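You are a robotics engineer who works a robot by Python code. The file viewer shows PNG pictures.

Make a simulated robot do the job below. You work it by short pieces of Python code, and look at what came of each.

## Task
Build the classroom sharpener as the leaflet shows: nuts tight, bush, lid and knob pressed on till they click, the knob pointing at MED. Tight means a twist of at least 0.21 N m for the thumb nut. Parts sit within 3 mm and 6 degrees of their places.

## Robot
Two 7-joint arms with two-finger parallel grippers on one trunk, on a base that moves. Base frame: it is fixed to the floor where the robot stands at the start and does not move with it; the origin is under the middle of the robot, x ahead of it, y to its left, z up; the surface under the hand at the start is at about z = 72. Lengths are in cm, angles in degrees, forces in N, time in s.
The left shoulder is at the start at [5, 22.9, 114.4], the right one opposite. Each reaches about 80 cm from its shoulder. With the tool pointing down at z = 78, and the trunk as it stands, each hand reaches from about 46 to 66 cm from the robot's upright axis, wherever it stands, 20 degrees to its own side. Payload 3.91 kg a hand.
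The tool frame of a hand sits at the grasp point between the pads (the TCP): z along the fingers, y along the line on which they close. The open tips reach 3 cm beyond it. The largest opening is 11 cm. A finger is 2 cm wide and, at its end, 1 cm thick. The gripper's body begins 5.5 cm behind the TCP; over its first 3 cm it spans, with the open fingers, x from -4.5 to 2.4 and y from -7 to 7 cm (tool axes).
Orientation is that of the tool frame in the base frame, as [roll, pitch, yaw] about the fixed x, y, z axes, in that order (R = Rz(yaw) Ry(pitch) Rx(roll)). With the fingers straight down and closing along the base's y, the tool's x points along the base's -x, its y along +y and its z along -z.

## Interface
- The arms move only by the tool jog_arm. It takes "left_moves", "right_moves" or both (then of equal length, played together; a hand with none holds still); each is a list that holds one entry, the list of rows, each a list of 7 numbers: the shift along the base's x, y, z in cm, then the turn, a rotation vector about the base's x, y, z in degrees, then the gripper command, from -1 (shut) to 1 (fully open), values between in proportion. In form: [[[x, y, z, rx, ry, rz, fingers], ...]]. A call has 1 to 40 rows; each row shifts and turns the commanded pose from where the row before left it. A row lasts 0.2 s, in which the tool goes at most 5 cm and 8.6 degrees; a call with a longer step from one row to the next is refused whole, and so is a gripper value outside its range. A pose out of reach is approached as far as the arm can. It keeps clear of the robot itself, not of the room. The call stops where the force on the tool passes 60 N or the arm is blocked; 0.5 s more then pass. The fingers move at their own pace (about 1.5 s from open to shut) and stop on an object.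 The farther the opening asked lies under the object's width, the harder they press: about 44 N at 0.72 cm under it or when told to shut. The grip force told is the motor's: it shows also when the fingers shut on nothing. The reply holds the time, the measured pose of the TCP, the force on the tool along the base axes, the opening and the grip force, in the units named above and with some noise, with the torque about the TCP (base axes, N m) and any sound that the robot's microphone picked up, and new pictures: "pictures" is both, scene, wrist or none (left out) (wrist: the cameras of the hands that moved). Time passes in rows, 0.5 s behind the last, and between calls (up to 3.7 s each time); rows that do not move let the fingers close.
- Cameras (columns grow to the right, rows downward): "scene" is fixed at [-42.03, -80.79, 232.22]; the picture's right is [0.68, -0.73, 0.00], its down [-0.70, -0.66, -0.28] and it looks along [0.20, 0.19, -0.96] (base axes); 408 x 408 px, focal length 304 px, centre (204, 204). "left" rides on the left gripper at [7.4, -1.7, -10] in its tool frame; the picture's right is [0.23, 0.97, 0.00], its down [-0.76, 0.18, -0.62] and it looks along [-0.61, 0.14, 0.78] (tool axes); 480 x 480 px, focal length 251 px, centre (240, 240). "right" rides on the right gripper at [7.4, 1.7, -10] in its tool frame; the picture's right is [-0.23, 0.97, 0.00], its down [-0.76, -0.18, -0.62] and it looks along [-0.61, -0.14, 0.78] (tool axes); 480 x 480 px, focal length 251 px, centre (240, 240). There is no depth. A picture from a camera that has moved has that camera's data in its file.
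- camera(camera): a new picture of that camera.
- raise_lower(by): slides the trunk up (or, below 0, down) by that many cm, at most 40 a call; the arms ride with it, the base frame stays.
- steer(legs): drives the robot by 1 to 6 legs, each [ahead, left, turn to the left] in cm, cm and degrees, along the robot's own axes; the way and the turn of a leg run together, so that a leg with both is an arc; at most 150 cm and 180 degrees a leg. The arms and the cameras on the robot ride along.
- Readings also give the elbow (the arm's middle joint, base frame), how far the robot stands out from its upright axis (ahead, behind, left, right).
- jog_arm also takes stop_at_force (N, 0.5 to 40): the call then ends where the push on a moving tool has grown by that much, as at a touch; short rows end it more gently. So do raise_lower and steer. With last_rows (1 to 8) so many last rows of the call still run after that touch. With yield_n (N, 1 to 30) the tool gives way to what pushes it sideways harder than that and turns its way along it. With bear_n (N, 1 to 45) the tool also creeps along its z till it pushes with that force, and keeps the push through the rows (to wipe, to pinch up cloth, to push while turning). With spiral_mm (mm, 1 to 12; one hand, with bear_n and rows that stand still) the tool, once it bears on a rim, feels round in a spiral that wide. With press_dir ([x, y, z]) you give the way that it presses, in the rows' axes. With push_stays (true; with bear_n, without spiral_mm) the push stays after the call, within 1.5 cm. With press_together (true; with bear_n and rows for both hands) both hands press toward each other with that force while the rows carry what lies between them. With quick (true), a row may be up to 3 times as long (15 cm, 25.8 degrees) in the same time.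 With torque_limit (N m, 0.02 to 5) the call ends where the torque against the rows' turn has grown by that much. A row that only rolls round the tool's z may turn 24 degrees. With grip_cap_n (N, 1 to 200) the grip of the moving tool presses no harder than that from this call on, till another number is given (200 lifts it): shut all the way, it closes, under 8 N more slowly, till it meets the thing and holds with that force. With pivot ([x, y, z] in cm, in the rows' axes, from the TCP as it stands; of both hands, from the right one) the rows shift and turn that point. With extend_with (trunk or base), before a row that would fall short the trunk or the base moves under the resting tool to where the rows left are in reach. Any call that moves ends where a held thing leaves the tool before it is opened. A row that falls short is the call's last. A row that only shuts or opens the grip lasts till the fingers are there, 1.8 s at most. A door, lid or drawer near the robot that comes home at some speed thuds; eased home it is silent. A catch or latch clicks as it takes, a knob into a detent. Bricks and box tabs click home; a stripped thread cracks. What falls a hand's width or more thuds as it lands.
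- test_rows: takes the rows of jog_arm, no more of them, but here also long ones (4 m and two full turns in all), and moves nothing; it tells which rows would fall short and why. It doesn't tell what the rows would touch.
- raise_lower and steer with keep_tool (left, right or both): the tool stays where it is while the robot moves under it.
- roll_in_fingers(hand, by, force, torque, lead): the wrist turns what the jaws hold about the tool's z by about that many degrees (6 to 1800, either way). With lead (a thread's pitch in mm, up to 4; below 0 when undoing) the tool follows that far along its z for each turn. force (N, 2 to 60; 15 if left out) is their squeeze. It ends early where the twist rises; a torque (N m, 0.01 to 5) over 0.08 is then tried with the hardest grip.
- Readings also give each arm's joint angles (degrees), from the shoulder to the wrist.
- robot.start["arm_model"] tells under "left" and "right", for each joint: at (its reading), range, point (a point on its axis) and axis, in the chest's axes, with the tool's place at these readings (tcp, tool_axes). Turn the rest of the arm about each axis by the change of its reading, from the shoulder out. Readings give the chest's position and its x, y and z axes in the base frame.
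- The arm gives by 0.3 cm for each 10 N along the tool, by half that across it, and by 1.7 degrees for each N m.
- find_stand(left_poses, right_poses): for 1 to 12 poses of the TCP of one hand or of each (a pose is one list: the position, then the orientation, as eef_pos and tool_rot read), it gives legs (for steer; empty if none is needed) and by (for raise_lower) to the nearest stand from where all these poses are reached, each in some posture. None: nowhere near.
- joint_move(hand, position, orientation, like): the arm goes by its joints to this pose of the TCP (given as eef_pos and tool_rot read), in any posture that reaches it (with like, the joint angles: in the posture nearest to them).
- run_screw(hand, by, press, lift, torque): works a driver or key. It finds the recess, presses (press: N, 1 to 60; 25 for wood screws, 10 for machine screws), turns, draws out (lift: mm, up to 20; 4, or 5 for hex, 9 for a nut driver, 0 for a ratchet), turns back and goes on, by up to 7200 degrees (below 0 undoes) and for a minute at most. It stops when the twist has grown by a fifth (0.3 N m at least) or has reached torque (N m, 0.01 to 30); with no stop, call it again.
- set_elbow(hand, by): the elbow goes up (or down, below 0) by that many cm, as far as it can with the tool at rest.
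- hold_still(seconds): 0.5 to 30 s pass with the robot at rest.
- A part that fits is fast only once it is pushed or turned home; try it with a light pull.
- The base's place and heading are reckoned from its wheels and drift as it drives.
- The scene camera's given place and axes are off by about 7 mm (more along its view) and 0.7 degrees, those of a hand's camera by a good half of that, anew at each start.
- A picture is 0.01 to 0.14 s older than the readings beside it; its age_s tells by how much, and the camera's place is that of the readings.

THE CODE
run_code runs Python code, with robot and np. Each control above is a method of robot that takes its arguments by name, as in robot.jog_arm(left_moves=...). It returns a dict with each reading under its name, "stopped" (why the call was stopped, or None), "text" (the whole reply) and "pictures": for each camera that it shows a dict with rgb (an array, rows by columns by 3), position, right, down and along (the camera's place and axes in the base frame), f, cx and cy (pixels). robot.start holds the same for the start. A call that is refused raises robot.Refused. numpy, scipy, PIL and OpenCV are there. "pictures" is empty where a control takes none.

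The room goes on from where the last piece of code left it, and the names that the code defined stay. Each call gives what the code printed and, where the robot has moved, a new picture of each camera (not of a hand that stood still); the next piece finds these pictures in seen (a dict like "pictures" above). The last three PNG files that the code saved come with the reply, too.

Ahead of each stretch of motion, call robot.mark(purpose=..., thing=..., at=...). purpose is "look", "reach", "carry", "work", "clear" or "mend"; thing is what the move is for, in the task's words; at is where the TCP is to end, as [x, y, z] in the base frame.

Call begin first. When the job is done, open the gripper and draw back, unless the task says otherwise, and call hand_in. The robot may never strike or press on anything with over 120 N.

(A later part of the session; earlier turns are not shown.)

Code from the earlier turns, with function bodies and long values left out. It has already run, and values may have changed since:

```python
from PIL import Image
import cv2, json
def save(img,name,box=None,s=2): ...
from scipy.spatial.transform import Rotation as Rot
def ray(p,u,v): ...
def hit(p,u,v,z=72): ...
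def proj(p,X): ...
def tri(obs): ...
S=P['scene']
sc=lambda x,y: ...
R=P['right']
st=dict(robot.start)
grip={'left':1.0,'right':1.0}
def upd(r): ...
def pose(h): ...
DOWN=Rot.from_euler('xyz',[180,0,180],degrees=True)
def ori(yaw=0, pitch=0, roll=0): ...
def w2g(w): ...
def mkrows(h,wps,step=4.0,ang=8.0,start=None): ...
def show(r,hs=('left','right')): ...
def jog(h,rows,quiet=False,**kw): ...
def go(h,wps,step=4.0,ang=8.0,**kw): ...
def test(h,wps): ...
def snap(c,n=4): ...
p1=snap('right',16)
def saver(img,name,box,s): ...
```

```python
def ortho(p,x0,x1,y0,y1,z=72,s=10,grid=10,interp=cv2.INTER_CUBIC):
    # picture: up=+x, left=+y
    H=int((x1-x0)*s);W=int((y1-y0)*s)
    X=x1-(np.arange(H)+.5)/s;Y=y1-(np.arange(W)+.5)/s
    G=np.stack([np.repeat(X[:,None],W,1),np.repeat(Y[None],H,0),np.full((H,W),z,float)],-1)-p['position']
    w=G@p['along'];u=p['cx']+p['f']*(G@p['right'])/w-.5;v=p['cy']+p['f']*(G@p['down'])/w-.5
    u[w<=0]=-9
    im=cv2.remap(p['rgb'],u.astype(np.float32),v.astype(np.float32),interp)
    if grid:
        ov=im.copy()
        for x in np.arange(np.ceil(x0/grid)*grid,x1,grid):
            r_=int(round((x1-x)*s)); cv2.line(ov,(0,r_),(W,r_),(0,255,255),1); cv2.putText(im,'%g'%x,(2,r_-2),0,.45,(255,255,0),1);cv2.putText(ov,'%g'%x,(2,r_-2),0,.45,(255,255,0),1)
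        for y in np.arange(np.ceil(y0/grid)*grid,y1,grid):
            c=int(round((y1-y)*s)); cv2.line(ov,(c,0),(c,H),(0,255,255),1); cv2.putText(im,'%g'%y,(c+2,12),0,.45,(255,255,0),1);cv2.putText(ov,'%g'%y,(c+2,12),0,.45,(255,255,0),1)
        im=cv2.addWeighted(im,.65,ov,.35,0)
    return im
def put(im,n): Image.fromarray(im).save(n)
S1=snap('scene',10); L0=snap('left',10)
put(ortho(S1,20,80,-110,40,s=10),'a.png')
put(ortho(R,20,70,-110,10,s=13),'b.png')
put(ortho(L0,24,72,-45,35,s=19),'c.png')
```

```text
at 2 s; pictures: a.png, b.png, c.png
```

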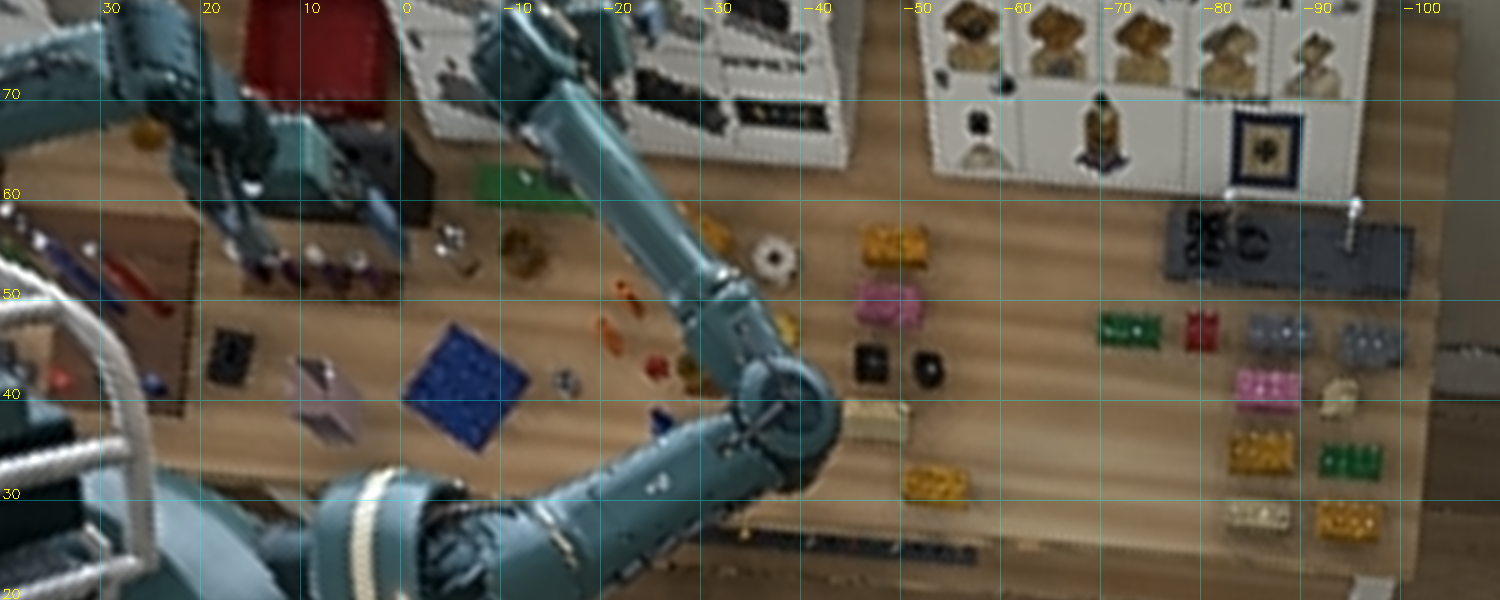

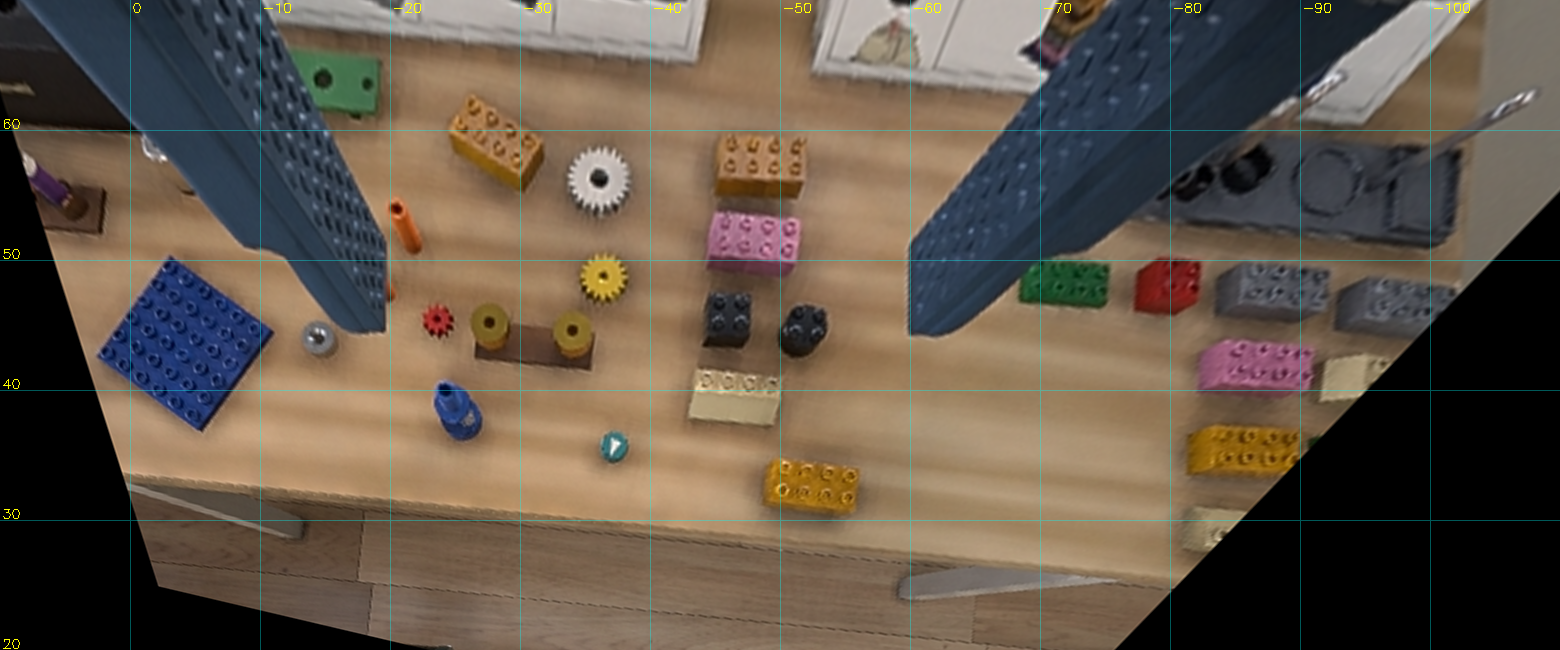

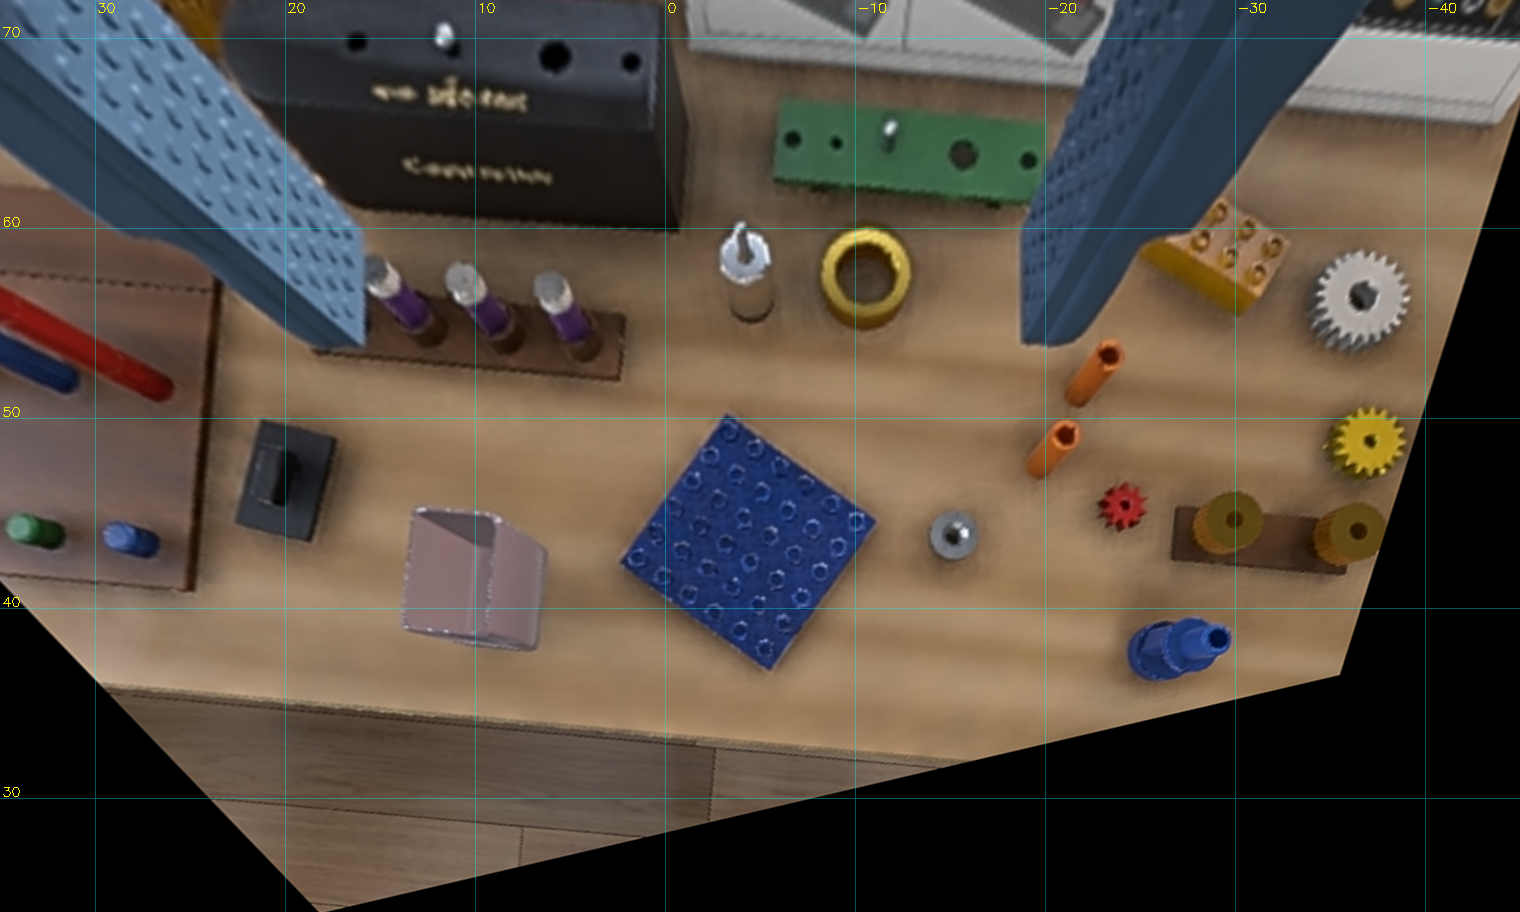

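```python
AM=robot.start['arm_model']
def fk(h,q):
    m=AM[h]; Rm=np.eye(3); t=np.zeros(3); pts=[]
    for i in range(7):
        a=np.array(m['axis'][i]);a/=np.linalg.norm(a);p=np.array(m['point'][i])
        pts.append(Rm@p+t)
        Ri=Rot.from_rotvec(a*np.radians(q[i]-m['at'][i])).as_matrix()
        t=t+Rm@(p-Ri@p); Rm=Rm@Ri
    return Rm@np.array(m['tcp'])+t, Rm@np.array(m['tool_axes']).T, pts
print(fk('right',st['right_joint angles'])[0]+st['chest position'],st['right_eef_pos'],st['chest position'])
for z in (40,45,50,55): print('knee',z,hit(S,198,157,z))
print('foot',hit(S,186,190,3),hit(S,167,203,3),hit(S,161,176,3))
for z in (85,95): print('hip',z,hit(S,165,150,z))
def fs(right=None,left=None):
    kw={}
    if right: kw['right_poses']=[[*map(float,p[:3]),*map(float,ori(*p[3:]).as_euler('xyz',degrees=True))] for p in right]
    if left: kw['left_poses']=[[*map(float,p[:3]),*map(float,ori(*p[3:]).as_euler('xyz',degrees=True))] for p in left]
    r=robot.find_stand(**kw); print(right,left,'->',r['text'].replace('\n',' | '))
fs([(54,4,79,-90),(55,-81,80,-90)])
fs([(54,15,79,-90),(55,-81,80,-90)])
fs([(54,15,79,-90),(55,-58,80,-90)])
fs([(54,15,79,-90),(40,-60,80,-90)])
fs([(57,-10,75,-90),(55,-92,76,-90)])
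fs([(37,-25,78,-90),(55,-92,80,-90)])
fs([(54,15,79,-90)])
fs([(55,-88,75,-90)])
fs([(35,-37,75,-90)])
```

```text
[ 60.16 -26.76  98.26] [60.08, -26.78, 98.28] [-0.04, -0.09, 114.35]
knee 40 [ 19.93 -17.32  40.  ]
knee 45 [ 18.32 -18.97  45.  ]
knee 50 [ 16.71 -20.62  50.  ]
knee 55 [ 15.09 -22.27  55.  ]
foot [  4.62 -17.7    3.  ] [-13.29 -14.27   3.  ] [-0.56  5.25  3.  ]
hip 85 [ -3.58 -16.62  85.  ]
hip 95 [ -6.19 -20.98  95.  ]
[(54, 4, 79, -90), (55, -81, 80, -90)] None -> legs: [[7.5, -30.0, 0.0], [0.0, 0.0, 60.0]] | by: -10.0
[(54, 15, 79, -90), (55, -81, 80, -90)] None -> legs: [[7.5, -22.5, 0.0], [0.0, 0.0, 60.0]] | by: -10.0
[(54, 15, 79, -90), (55, -58, 80, -90)] None -> legs: [[7.5, -7.5, 0.0], [0.0, 0.0, 30.0]] | by: -20.0
[(54, 15, 79, -90), (40, -60, 80, -90)] None -> legs: [[7.5, 0.0, 0.0], [0.0, 0.0, 30.0]] | by: -20.0
[(57, -10, 75, -90), (55, -92, 76, -90)] None -> legs: [[7.5, -30.0, 0.0], [0.0, 0.0, 30.0]] | by: -20.0
[(37, -25, 78, -90), (55, -92, 80, -90)] None -> legs: [[7.5, -30.0, 0.0], [0.0, 0.0, 15.0]] | by: -10.0
[(54, 15, 79, -90)] None -> legs: [[0.0, 7.5, 0.0], [0.0, 0.0, 30.0]] | by: 0.0
[(55, -88, 75, -90)] None -> legs: [[0.0, -52.5, 0.0], [0.0, 0.0, 15.0]] | by: -10.0
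[(35, -37, 75, -90)] None -> legs: [] | by: 0.0
at 2 s; pictures: scene
```

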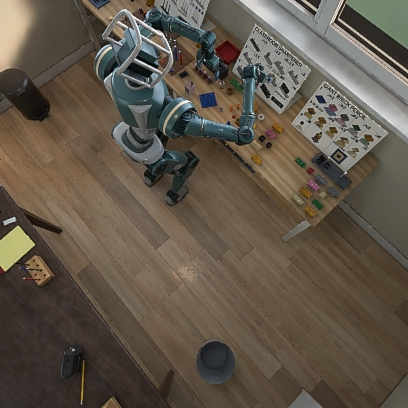

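```python
def both(lw,rw,step=4.0,ang=8.0):
    a=mkrows('left',lw,step,ang);b=mkrows('right',rw,step,ang);n=max(len(a),len(b))
    def res(rows):
        A=np.array(rows);tot=A[:,:6].sum(0)
        return [[*map(float,tot/n),float(A[-1,6])] for _ in range(n)]
    return res(a),res(b)
a,b=both([([36,28,103],ori(20))],[([54,-6,96],ori(-120))])
print(len(a),robot.test_rows(left_moves=[a],right_moves=[b])['text'])
# leaflet slope from the close picture and the scene picture
for n,a_,b_ in [('TR',(725,275),(None)),]: pass
print(hit(L0,232,257),hit(L0,6,202))
saver(L0['rgb'],'a.png',(180,170,360,300),8)
```

```text
17 every row is in reach
[69.36 -1.28 72.  ] [ 65.55 -43.77  72.  ]
at 2 s; pictures: scene, a.png
```

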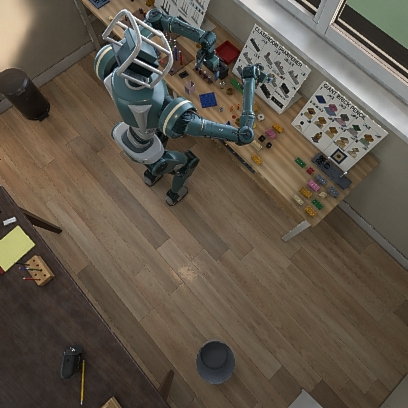

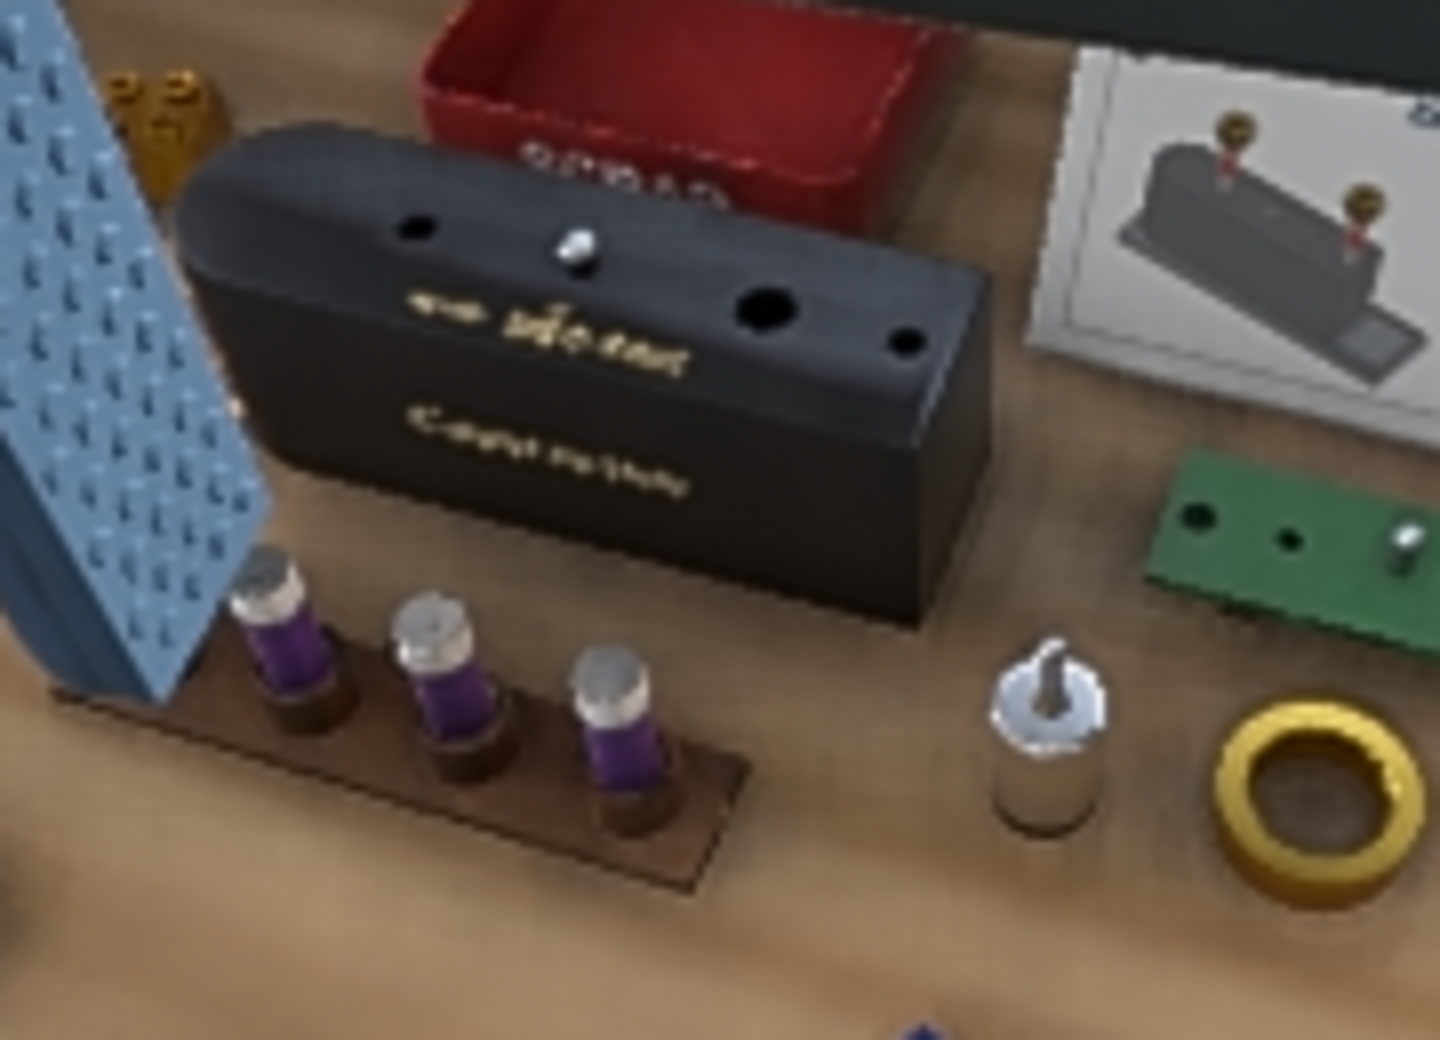

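```python
robot.mark(purpose='reach',thing='cell (battery)',at=[54,-6,96])
r=upd(robot.jog_arm(left_moves=[a],right_moves=[b])); show(r)
R1=snap('right',6);L1=snap('left',6)
save(R1['rgb'],'a.png',(0,0,480,320),3.2)
save(L1['rgb'],'b.png',(0,0,480,320),3.2)
```

```text
t 6.2 stopped: None
left pos [36.02, 27.92, 102.9] rot [-179.8, 0.0, -160.2] F [-0.3, -0.9, 0.1] T [0.02, -0.02, 0.02] w 11.01 gf 0.0 q [89.6, 68.5, -73.7, 123.5, 98.9, -103.1, 75.9]
right pos [53.76, -6.39, 95.9] rot [180.0, 0.4, 59.8] F [0.0, -0.6, -0.2] T [0.0, 0.0, -0.01] w 11.01 gf 0.0 q [80.0, 14.9, -72.3, 72.0, -104.1, 101.5, -5.5]
  > left joints allow a turn about the tool's z of: [250.0, -90.0]
  > right joints allow a turn about the tool's z of: [180.0, -160.0]
at 6 s; pictures: scene, right, left, a.png, b.png
```

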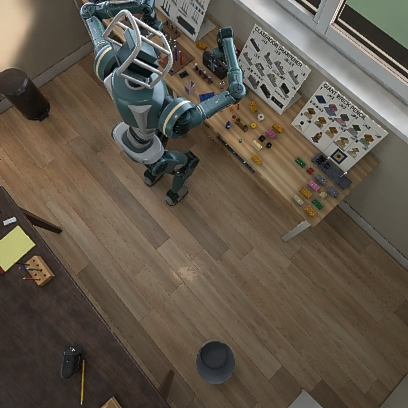

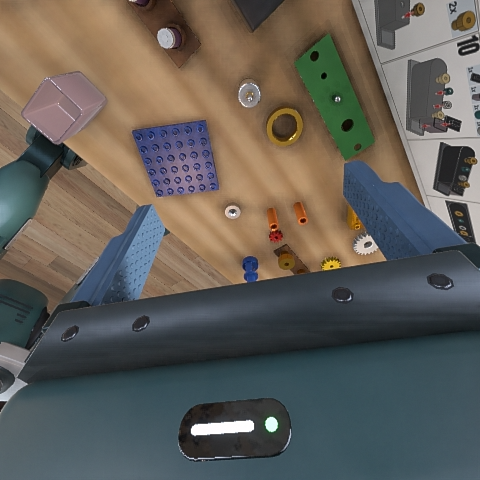

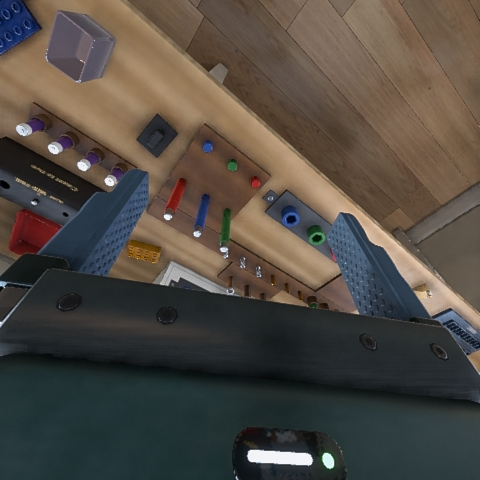

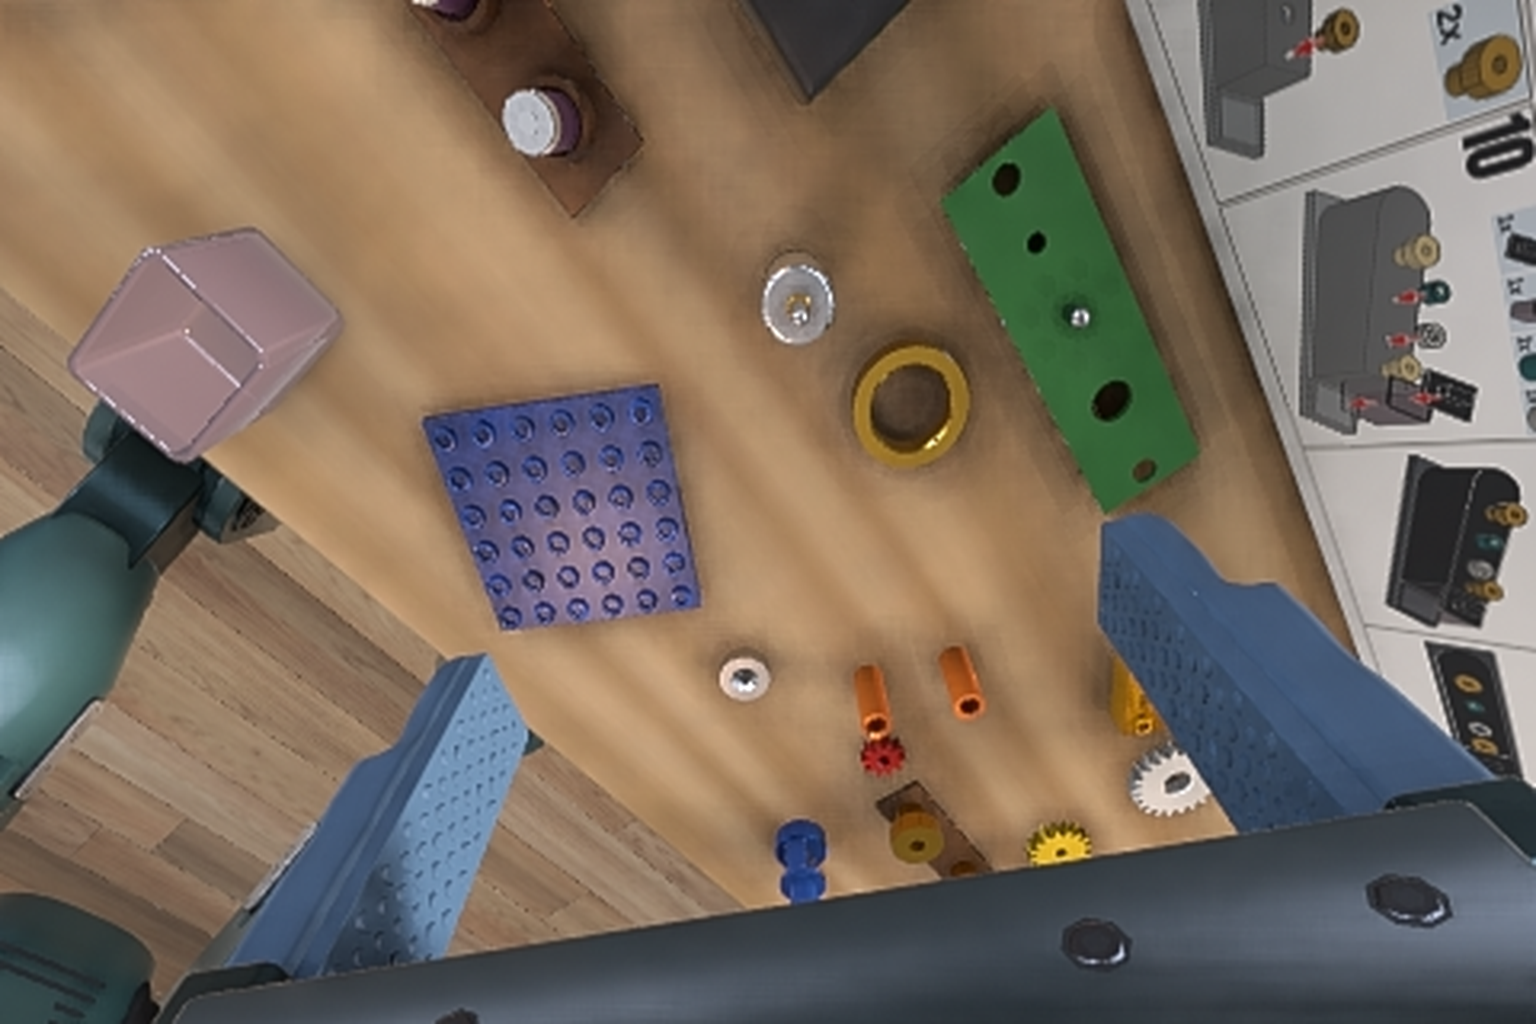

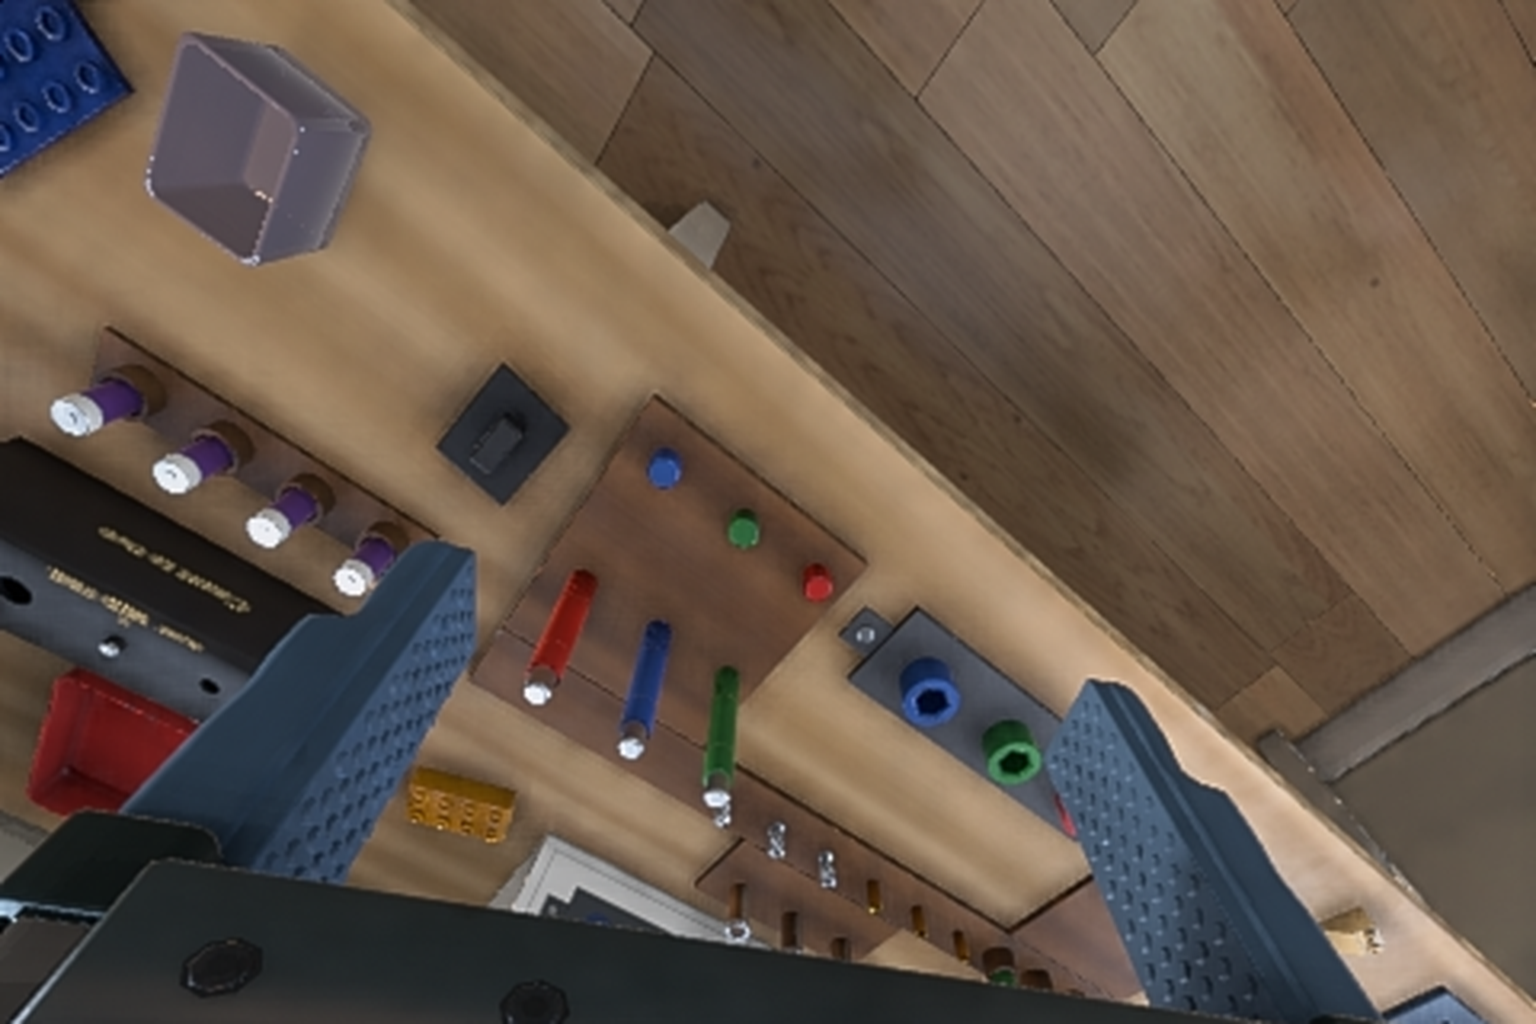

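```python
from scipy.optimize import least_squares
from scipy.ndimage import map_coordinates, gaussian_filter
def projN(p,X):
    d=np.asarray(X,float)-p['position']; w=d@p['along']
    return np.stack([p['cx']+p['f']*(d@p['right'])/w,p['cy']+p['f']*(d@p['down'])/w],-1)
def circ(c,r,n=72,a0=0,a1=360):
    a=np.radians(np.linspace(a0,a1,n,endpoint=(a1-a0)<360)); return np.array(c,float)+np.stack([r*np.cos(a),r*np.sin(a),0*a],1)
def samp(p,uv,sig=0.6):
    key='_g%g'%sig
    if key not in p: p[key]=np.stack([gaussian_filter(p['rgb'][...,i].astype(float),sig) for i in range(3)],-1)
    g=p[key]; return np.stack([map_coordinates(g[...,i],[uv[...,1]-.5,uv[...,0]-.5],order=3 if False else 1,mode='nearest') for i in range(3)],-1)
def edge_off(p,uv,nrm,w,pol=None):
    t=np.arange(-w,w+.01,.125)
    S_=samp(p,uv[:,None]+nrm[:,None]*t[None,:,None]+nrm[:,None]*.5)-samp(p,uv[:,None]+nrm[:,None]*t[None,:,None]-nrm[:,None]*.5)
    g=np.linalg.norm(S_,axis=-1) if pol is None else S_@np.array(pol,float)/np.linalg.norm(pol)
    g=gaussian_filter(g,(0,2))
    i=g.argmax(1); ok=(i>0)&(i<len(t)-1)&(uv>1).all(1)&(uv<479).all(1)
    return t[i],g.max(1),ok
def fitcirc(p,c,r,w=2.5,pol=None,arc=(0,360),fixr=False,it=3,n=90):
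    c=np.array(c,float)
    for k in range(it):
        X=circ(c,r,n,*arc);uv=projN(p,X);tg=np.gradient(uv,axis=0);nrm=np.stack([tg[:,1],-tg[:,0]],1);nrm/=np.linalg.norm(nrm,axis=1)[:,None]
        nrm*=np.sign(((uv-proj(p,c))*nrm).sum(1))[:,None]
        off,g,ok=edge_off(p,uv,nrm,w if k==0 else max(1.2,w/2),pol); E=uv+nrm*off[:,None]
        ok&=g>0.25*np.percentile(g,75)
        def f(x): return ((projN(p,circ([x[0],x[1],c[2]],r if fixr else x[2],n,*arc))-E)*nrm).sum(1)[ok]
        s=least_squares(f,[c[0],c[1],r],loss='cauchy',f_scale=.3); c[:2]=s.x[:2]; r=r if fixr else s.x[2]
    return c,r,float(np.median(np.abs(f(s.x))))
def view(p,cen,half=30,s=6,curves=(),pts=(),label=None,gam=1.0):
    uv=proj(p,cen) if len(cen)==3 else np.array(cen,float)
    hx,hy=(half,half) if np.isscalar(half) else half
    x0,y0=int(uv[0]-hx),int(uv[1]-hy)
    im=np.array(Image.fromarray(p['rgb']).crop((x0,y0,x0+2*hx,y0+2*hy)).resize((int(2*hx*s),int(2*hy*s)),Image.BICUBIC))
    if gam!=1: im=(255*(im/255.)**gam).astype(np.uint8)
    for C in curves:
        for q in (projN(p,C)-[x0,y0])*s: cv2.circle(im,(int(q[0]),int(q[1])),1,(0,255,0),-1)
    for X in pts:
        q=((proj(p,X) if len(X)==3 else np.array(X))-[x0,y0])*s; cv2.drawMarker(im,(int(q[0]),int(q[1])),(255,0,255),cv2.MARKER_CROSS,9,1)
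    cv2.putText(im,'%s @%d,%d x%g'%(label or '',x0,y0,s),(3,13),0,.45,(255,255,0),1)
    return im
def mont(ims,n,name):
    H=max(i.shape[0] for i in ims);W=max(i.shape[1] for i in ims);rows=(len(ims)+n-1)//n
    M=np.zeros((rows*H,n*W,3),np.uint8)
    for k,i in enumerate(ims): M[k//n*H:k//n*H+i.shape[0],k%n*W:k%n*W+i.shape[1]]=i
    put(M,name)
views={'R0':R,'R1':R1,'L0':L0,'L1':L1}
raw={ # rough picks, picture pixels
'bush':dict(R0=(372,155),R1=(744/3.2,679/3.2),L0=(523/3,338/3)),
'red':dict(R0=(968/3,172),R1=(883/3.2,758/3.2),L0=(110,325/3)),
'yel':dict(R0=(788/3,200),R1=(1060/3.2,852/3.2),L0=(53/3,111)),
'white':dict(R0=(808/3,60+502/3),R1=(1176/3.2,782/3.2),L0=(35,487/3)),
'nutB':dict(R0=(908/3,60+347/3),R1=(917/3.2,845/3.2),L0=(197/3,277/3)),
'sp2':dict(R0=(1017/3,60+437/3),R1=(968/3.2,705/3.2),L0=(358/3,488/3)),
'sp1':dict(R1=(876/3.2,724/3.2),L0=(399/3,419/3)),
'g1':dict(R1=(1006/3.2,179/3.2),L0=(630/3,706/3)),
'g2':dict(R1=(1036/3.2,243/3.2),L0=(596/3,697/3)),
'g3':dict(R0=(1088/3,60+528/3),R1=(1111/3.2,400/3.2),L0=(493/3,671/3)),
'g4':dict(R0=(1044/3,60+532/3),R1=(1143/3.2,470/3.2),L0=(438/3,657/3)),
'ring':dict(R1=(910/3.2,408/3.2),L0=(585/3,604/3)),
'motor':dict(R1=(799/3.2,304/3.2),L0=(686/3,637/3)),
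'b1':dict(R1=(530/3.2,123/3.2),L0=(851/3,647/3),L1=(72/3.2,417/3.2)),
'b2':dict(L0=(917/3,665/3),L1=(172/3.2,476/3.2)),
'b3':dict(L0=(979/3,684/3),L1=(265/3.2,530/3.2)),
'pl_near':dict(R0=(1298/3,102),R1=(500/3.2,630/3.2),L0=(757/3,221/3)),
'pl_right':dict(R0=(1175/3,153),R1=(700/3.2,607/3.2),L0=(607/3,376/3)),
'pl_far':dict(R0=(1288/3,60+338/3),R1=(658/3.2,120),L0=(735/3,516/3)),
'pl_left':dict(R0=(1421/3,60+197/3),R1=(425/3.2,417/3.2),L0=(879/3,394/3),L1=(132/3.2,92/3.2)),
}
X0={}
for k,o in raw.items():
    X0[k],e=tri([(views[v],*uv) for v,uv in o.items()]); print(k,X0[k],e)
```

```text
bush [ 43.57 -15.16  73.02] [array([-0.8,  1. ]), array([-2. , -0.6]), array([-1. , -0.1])]
red [ 45.19 -24.04  72.46] [array([-0.7,  1.1]), array([-1.6, -0.4]), array([-0.4, -0.1])]
yel [ 48.46 -36.56  72.7 ] [array([-0.4,  0.7]), array([-0.9, -0.1]), array([0.3, 0.1])]
white [ 55.86 -36.22  72.69] [array([0. , 0.6]), array([-0.4, -0.3]), array([-0.3, -0.7])]
nutB [ 43.83 -28.32  74.93] [array([-0.7,  1.2]), array([-1.4, -0.2]), array([ 0.1, -0.1])]
sp2 [ 51.34 -21.87  75.99] [array([-0.5,  0.8]), array([-1.4, -0.4]), array([-0.3, -0.1])]
sp1 [ 47.68 -20.    75.79] [array([-0.9, -0.6]), array([-1.1,  0.3])]
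g1 [63.43 -7.07 73.77] [array([-2.4, -1.6]), array([-1.5,  0.3])]
g2 [63.2  -9.25 73.79] [array([-2.3, -1.4]), array([-1.5,  0.4])]
g3 [ 62.63 -15.61  73.58] [array([-0. ,  0.8]), array([-1.9, -1.1]), array([-1. , -0.4])]
g4 [ 62.29 -18.88  73.58] [array([0.1, 0.9]), array([-1.6, -1. ]), array([-0.9, -0.6])]
ring [ 56.96 -10.72  73.33] [array([-1.7, -1.1]), array([-1.4,  0.3])]
motor [56.39 -4.84 75.64] [array([-2.6, -1.7]), array([-1.8,  0.2])]
b1 [54.04  3.9  76.97] [array([-3.9, -3.3]), array([-2.1, -0.3]), array([-0.3, -0.3])]
b2 [54.15  8.08 77.31] [array([-0. ,  0.2]), array([ 0.1, -0.3])]
b3 [54.6  12.03 77.19] [array([-0.,  0.]), array([ 0.1, -0.1])]
pl_near [36.78 -5.69 72.2 ] [array([-0.4,  0.1]), array([-1.8, -0.5]), array([-1.6,  0.3])]
pl_right [ 44.48 -11.23  72.22] [array([-0.9,  1.4]), array([-2.5, -0.9]), array([-1.3, -0.7])]
pl_far [50.2  -3.45 72.22] [array([-1. ,  0.7]), array([-3.7, -1.4]), array([-1.8,  0.1])]
pl_left [42.45  2.1  72.1 ] [array([-1.7,  0.1]), array([-4. , -0.8]), array([-1.7,  0.6]), array([-0.2,  0.4])]
at 6 s; pictures: none, as the robot has not moved
```

```python
rad=dict(bush=1.15,nutB=1.6,g1=.42,g2=.3,g3=.68,g4=.42,ring=2.2,motor=1.15,b1=.75,b2=.75,b3=.75,sp1=.35,sp2=.35,white=.6,yel=.27,red=.2)
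pols=dict(g1=[0,1,0],g2=[0,1,0],g3=[0,1,0],g4=[0,1,0],sp1=[1,.3,0],sp2=[1,.3,0],white=[1,1,1],yel=[1,1,0],red=[1,0,0])
rad['ring']=1.55;pols['ring']=[1,1,0]
rad['nutB']=.4;pols['nutB']=[1,1,0]
obs={};ims=[]
for k,o in raw.items():
    obs[k]=dict(o)
    if k not in rad: continue
    for v,uv in o.items():
        p=views[v];c=hit(p,*uv,X0[k][2]); c,r_,e=fitcirc(p,c,rad[k],w=1.8,pol=pols.get(k))
        obs[k][v]=tuple(proj(p,c)); ims.append(view(p,c,14,6,[circ(c,r_,24)],label=f'{k} {v} {r_:.2f}'))
mont(ims,9,'a.png')
save(R1['rgb'],'b.png',(80,150,400,300),5)
```

```text
at 6 s; pictures: a.png, b.png
```

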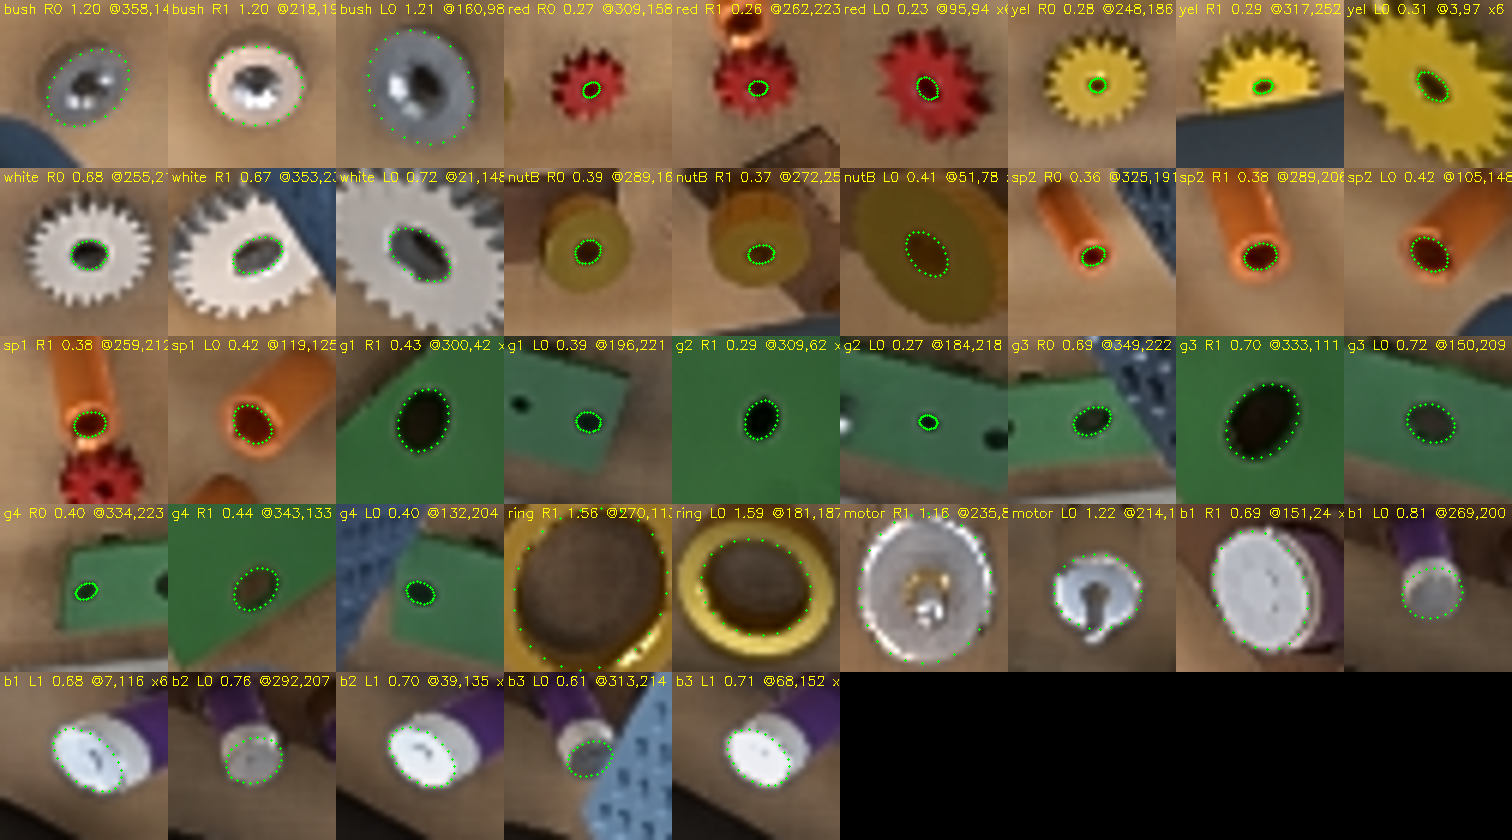

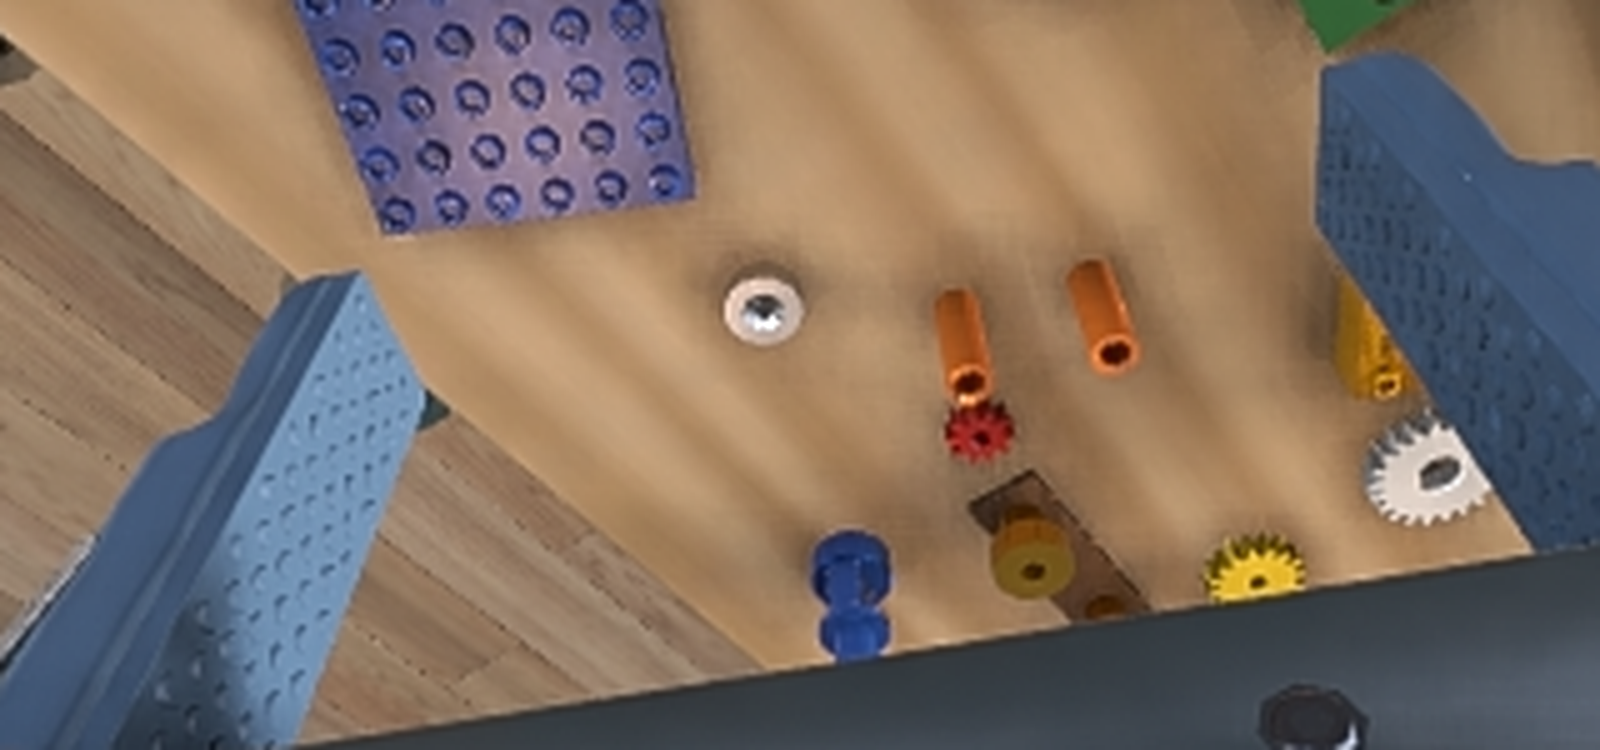

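```python
# nominal mount of the right camera from the readings
def camR(p): return np.stack([p['right'],p['down'],p['along']],1)
pr,Rr=pose('right')
print('mount t',Rr.inv().apply(R1['position']-pr),'\n',np.round(Rr.inv().as_matrix()@camR(R1),4))
import builtins
def look_mount(sy):
    t=np.array([7.4,sy*1.7,-10.]); al=np.array([-.6088,-sy*.142,.7805]);al/=np.linalg.norm(al)
    ri=np.cross(al,[0,0,1.]);ri/=np.linalg.norm(ri);ri*=np.sign(ri[1]); dn=np.cross(al,ri)
    return t,np.stack([ri,dn,al],1)
MT,MR=look_mount(1); print(MR)
def corr(p,x):
    Rc=camR(p); U,_,Vt=np.linalg.svd(Rc); Rc=U@Vt
    q={k:v for k,v in p.items()}; q['position']=p['position']+Rc@x[:3]; Rn=Rc@Rot.from_rotvec(x[3:6],degrees=True).as_matrix()
    q['right'],q['down'],q['along']=Rn.T; q['raw']=p.get('raw',p); return q
toolcam=dict(position=MT,right=MR[:,0],down=MR[:,1],along=MR[:,2],f=250.6,cx=240.,cy=240.,rgb=R1['rgb'])
tips=[((1,-1),(152,204)),((-1,-1),(165.4,229.6)),((1,1),(344.4,164)),((-1,1),(343.2,194.4))]
for (sx,sy),uv in tips: print(proj(toolcam,[sx,sy*5.505,3]),uv)
keys=[k for k in obs]
def res(x,usetips=True):
    cr,cl=x[:6],x[6:12];a,zt=x[12:14];pv=x[14:38].reshape(4,6);Xs=x[38:].reshape(-1,3);out=[]
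    V={v:corr(views[v],(cr if v[0]=='R' else cl)+pv[i]) for i,v in enumerate(views)}
    for k,X in zip(keys,Xs):
        sg=1.0 if k[0]=='b' and k!='bush' or k.startswith('pl') else .3
        for v,uv in obs[k].items(): out+=list((proj(V[v],X)-uv)/sg)
    if usetips:
        tc=corr(toolcam,cr)
        for (sx,sy),uv in tips: out+=list((proj(tc,[sx*a,sy*5.505,zt])-uv)/1.0)
    out+=[(a-1)/.15,(zt-3)/.1]
    out+=list(cr/[.3,.3,.3,.4,.4,.4])+list(cl/[.3,.3,.3,.4,.4,.4])+list((pv/[.02,.02,.02,.04,.04,.04]).ravel())
    return np.array(out)
x0=np.r_[np.zeros(12),1,3,np.zeros(24),np.concatenate([X0[k] for k in keys])]
for ut in (False,True):
    s=least_squares(res,x0,loss='soft_l1',args=(ut,)); C_=np.linalg.inv(s.jac.T@s.jac)
    print(ut,s.cost,'R',s.x[:6],'+-',np.sqrt(np.diag(C_))[:6],'L',s.x[6:12],s.x[12:14])
CAL={'right':s.x[:6].copy(),'left':s.x[6:12].copy()}
XW={k:X for k,X in zip(keys,s.x[38:].reshape(-1,3))}
for k in keys: print(k,XW[k])
```

```text
mount t [ 7.26  1.74 -9.94] 
 [[-0.23 -0.76 -0.61]
 [ 0.97 -0.18 -0.14]
 [-0.   -0.62  0.78]]
[[-0.23 -0.76 -0.61]
 [ 0.97 -0.18 -0.14]
 [ 0.   -0.63  0.78]]
[147.47 206.99] (152, 204)
[161.38 232.85] (165.4, 229.6)
[335.75 166.93] (344.4, 164)
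[335.57 198.86] (343.2, 194.4)
False 6.481738216958059 R [-0.5   0.11 -0.15  0.05  0.16 -0.03] +- [0.21 0.21 0.21 0.2  0.23 0.17] L [-0.2  -0.15  0.11 -0.01 -0.17  0.27] [1. 3.]
True 10.372094651540696 R [-0.39  0.26  0.15  0.29  0.09 -0.07] +- [0.06 0.08 0.12 0.15 0.11 0.15] L [-0.37 -0.26  0.33  0.04 -0.15  0.34] [0.95 2.97]
bush [ 43.45 -15.29  73.13]
red [ 45.05 -24.16  72.64]
yel [ 48.27 -36.73  72.57]
white [ 55.65 -36.36  72.59]
nutB [ 43.66 -28.46  74.89]
sp2 [ 51.11 -22.08  75.91]
sp1 [ 47.39 -20.04  75.89]
g1 [63.24 -7.28 73.48]
g2 [63.02 -9.47 73.47]
g3 [ 62.41 -15.83  73.44]
g4 [ 62.08 -19.11  73.46]
ring [ 56.68 -10.89  73.12]
motor [56.04 -5.   75.51]
b1 [53.71  3.69 77.07]
b2 [54.21  7.7  77.05]
b3 [54.67 11.66 77.02]
pl_near [36.71 -5.85 72.2 ]
pl_right [ 44.34 -11.4   72.23]
pl_far [50.02 -3.68 72.22]
pl_left [42.32  1.91 72.05]
at 6 s; pictures: none, as the robot has not moved
```

```python
for i in range(5):
    r=robot.camera(camera='right');p=r['pictures']['right'];print(np.array2string(p['position'],precision=3),np.array2string(p['along'],precision=4),p['age_s'])
print(r['text'], r['taken'])
def toolof(p):
    p=p.get('raw',p);Rc=camR(p);U,_,Vt=np.linalg.svd(Rc);Rt=U@Vt@MR.T
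    return p['position']-Rt@MT,Rot.from_matrix(Rt)
print(toolof(R1)[0],toolof(R1)[1].as_euler('xyz',degrees=True))
print(toolof(R)[0],toolof(p1)[0])
for q in (robot.start['right_joint angles'],st['right_joint angles']): print(fk('right',q)[0]+st['chest position'])
print(robot.test_rows(right_moves=[[[0,0,0,0,0,0,1]]]))
```

```text
[ 58.95  -0.93 105.79] [-0.4313 -0.4584 -0.7771] 0.085
[ 58.95  -0.93 105.79] [-0.4313 -0.4584 -0.7771] 0.085
[ 58.95  -0.93 105.79] [-0.4313 -0.4584 -0.7771] 0.085
[ 58.95  -0.93 105.79] [-0.4313 -0.4584 -0.7771] 0.085
[ 58.95  -0.93 105.79] [-0.4313 -0.4584 -0.7771] 0.085
taken 
[53.73 -6.52 95.83] [179.93   0.34  59.69]
[ 28.83 -36.8  109.19] [ 60.27 -26.71  98.13]
[ 28.87 -36.85 109.06]
[53.9  -6.34 95.99]
{'stopped': None, 'text': 'every row is in reach', 'every row is in reach': '', 'pictures': {}}
at 6 s; pictures: scene
```

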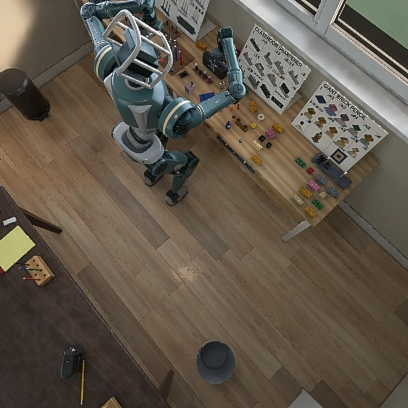

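```python
def drive(x,y,h):
    x0,y0,h0=st['robot x, y, heading']; th=np.radians(h-h0)
    d=Rot.from_euler('z',-h0,degrees=True).apply([x-x0,y-y0,0])[:2]
    if abs(th)>1e-3: d=np.linalg.solve(np.array([[np.sin(th),-(1-np.cos(th))],[1-np.cos(th),np.sin(th)]])/th,d)
    r=upd(robot.steer(legs=[[float(d[0]),float(d[1]),float(h-h0)]])); print('robot',st['robot x, y, heading']); show(r,('right',)); return r
def look(n=5,c='right'):
    return corr(snap(c,n),CAL[c])
def tool():
    return toolof(robot.camera(camera='right')['pictures']['right'])
robot.mark(purpose='reach',thing='cell (battery)',at=[52,12.5,88])
r=drive(4,-13,35)
if not r['stopped']:
    A1=look()
    r=upd(robot.raise_lower(by=-8)); show(r,('right',))
    A2=look(); print(tool()[0])
    save(A2['rgb'],'a.png',(0,0,480,320),3.2)
```

```text
robot [3.98, -13.26, 34.7]
t 8.4 stopped: None
right pos [51.84, 12.19, 95.92] rot [179.9, 0.5, 94.7] F [0.3, 0.4, 0.9] T [0.0, 0.01, -0.03] w 11.01 gf 0.1 q [80.1, 15.0, -72.3, 72.1, -104.2, 101.5, -5.7]
t 9.9 stopped: None
right pos [51.87, 12.18, 87.86] rot [179.9, 0.5, 94.7] F [-0.3, 0.4, 0.1] T [-0.04, 0.0, 0.03] w 11.01 gf 0.1 q [79.8, 15.0, -72.2, 72.1, -104.4, 101.4, -5.8]
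[51.89 12.17 87.95]
at 10 s; pictures: scene, right, left, a.png
```

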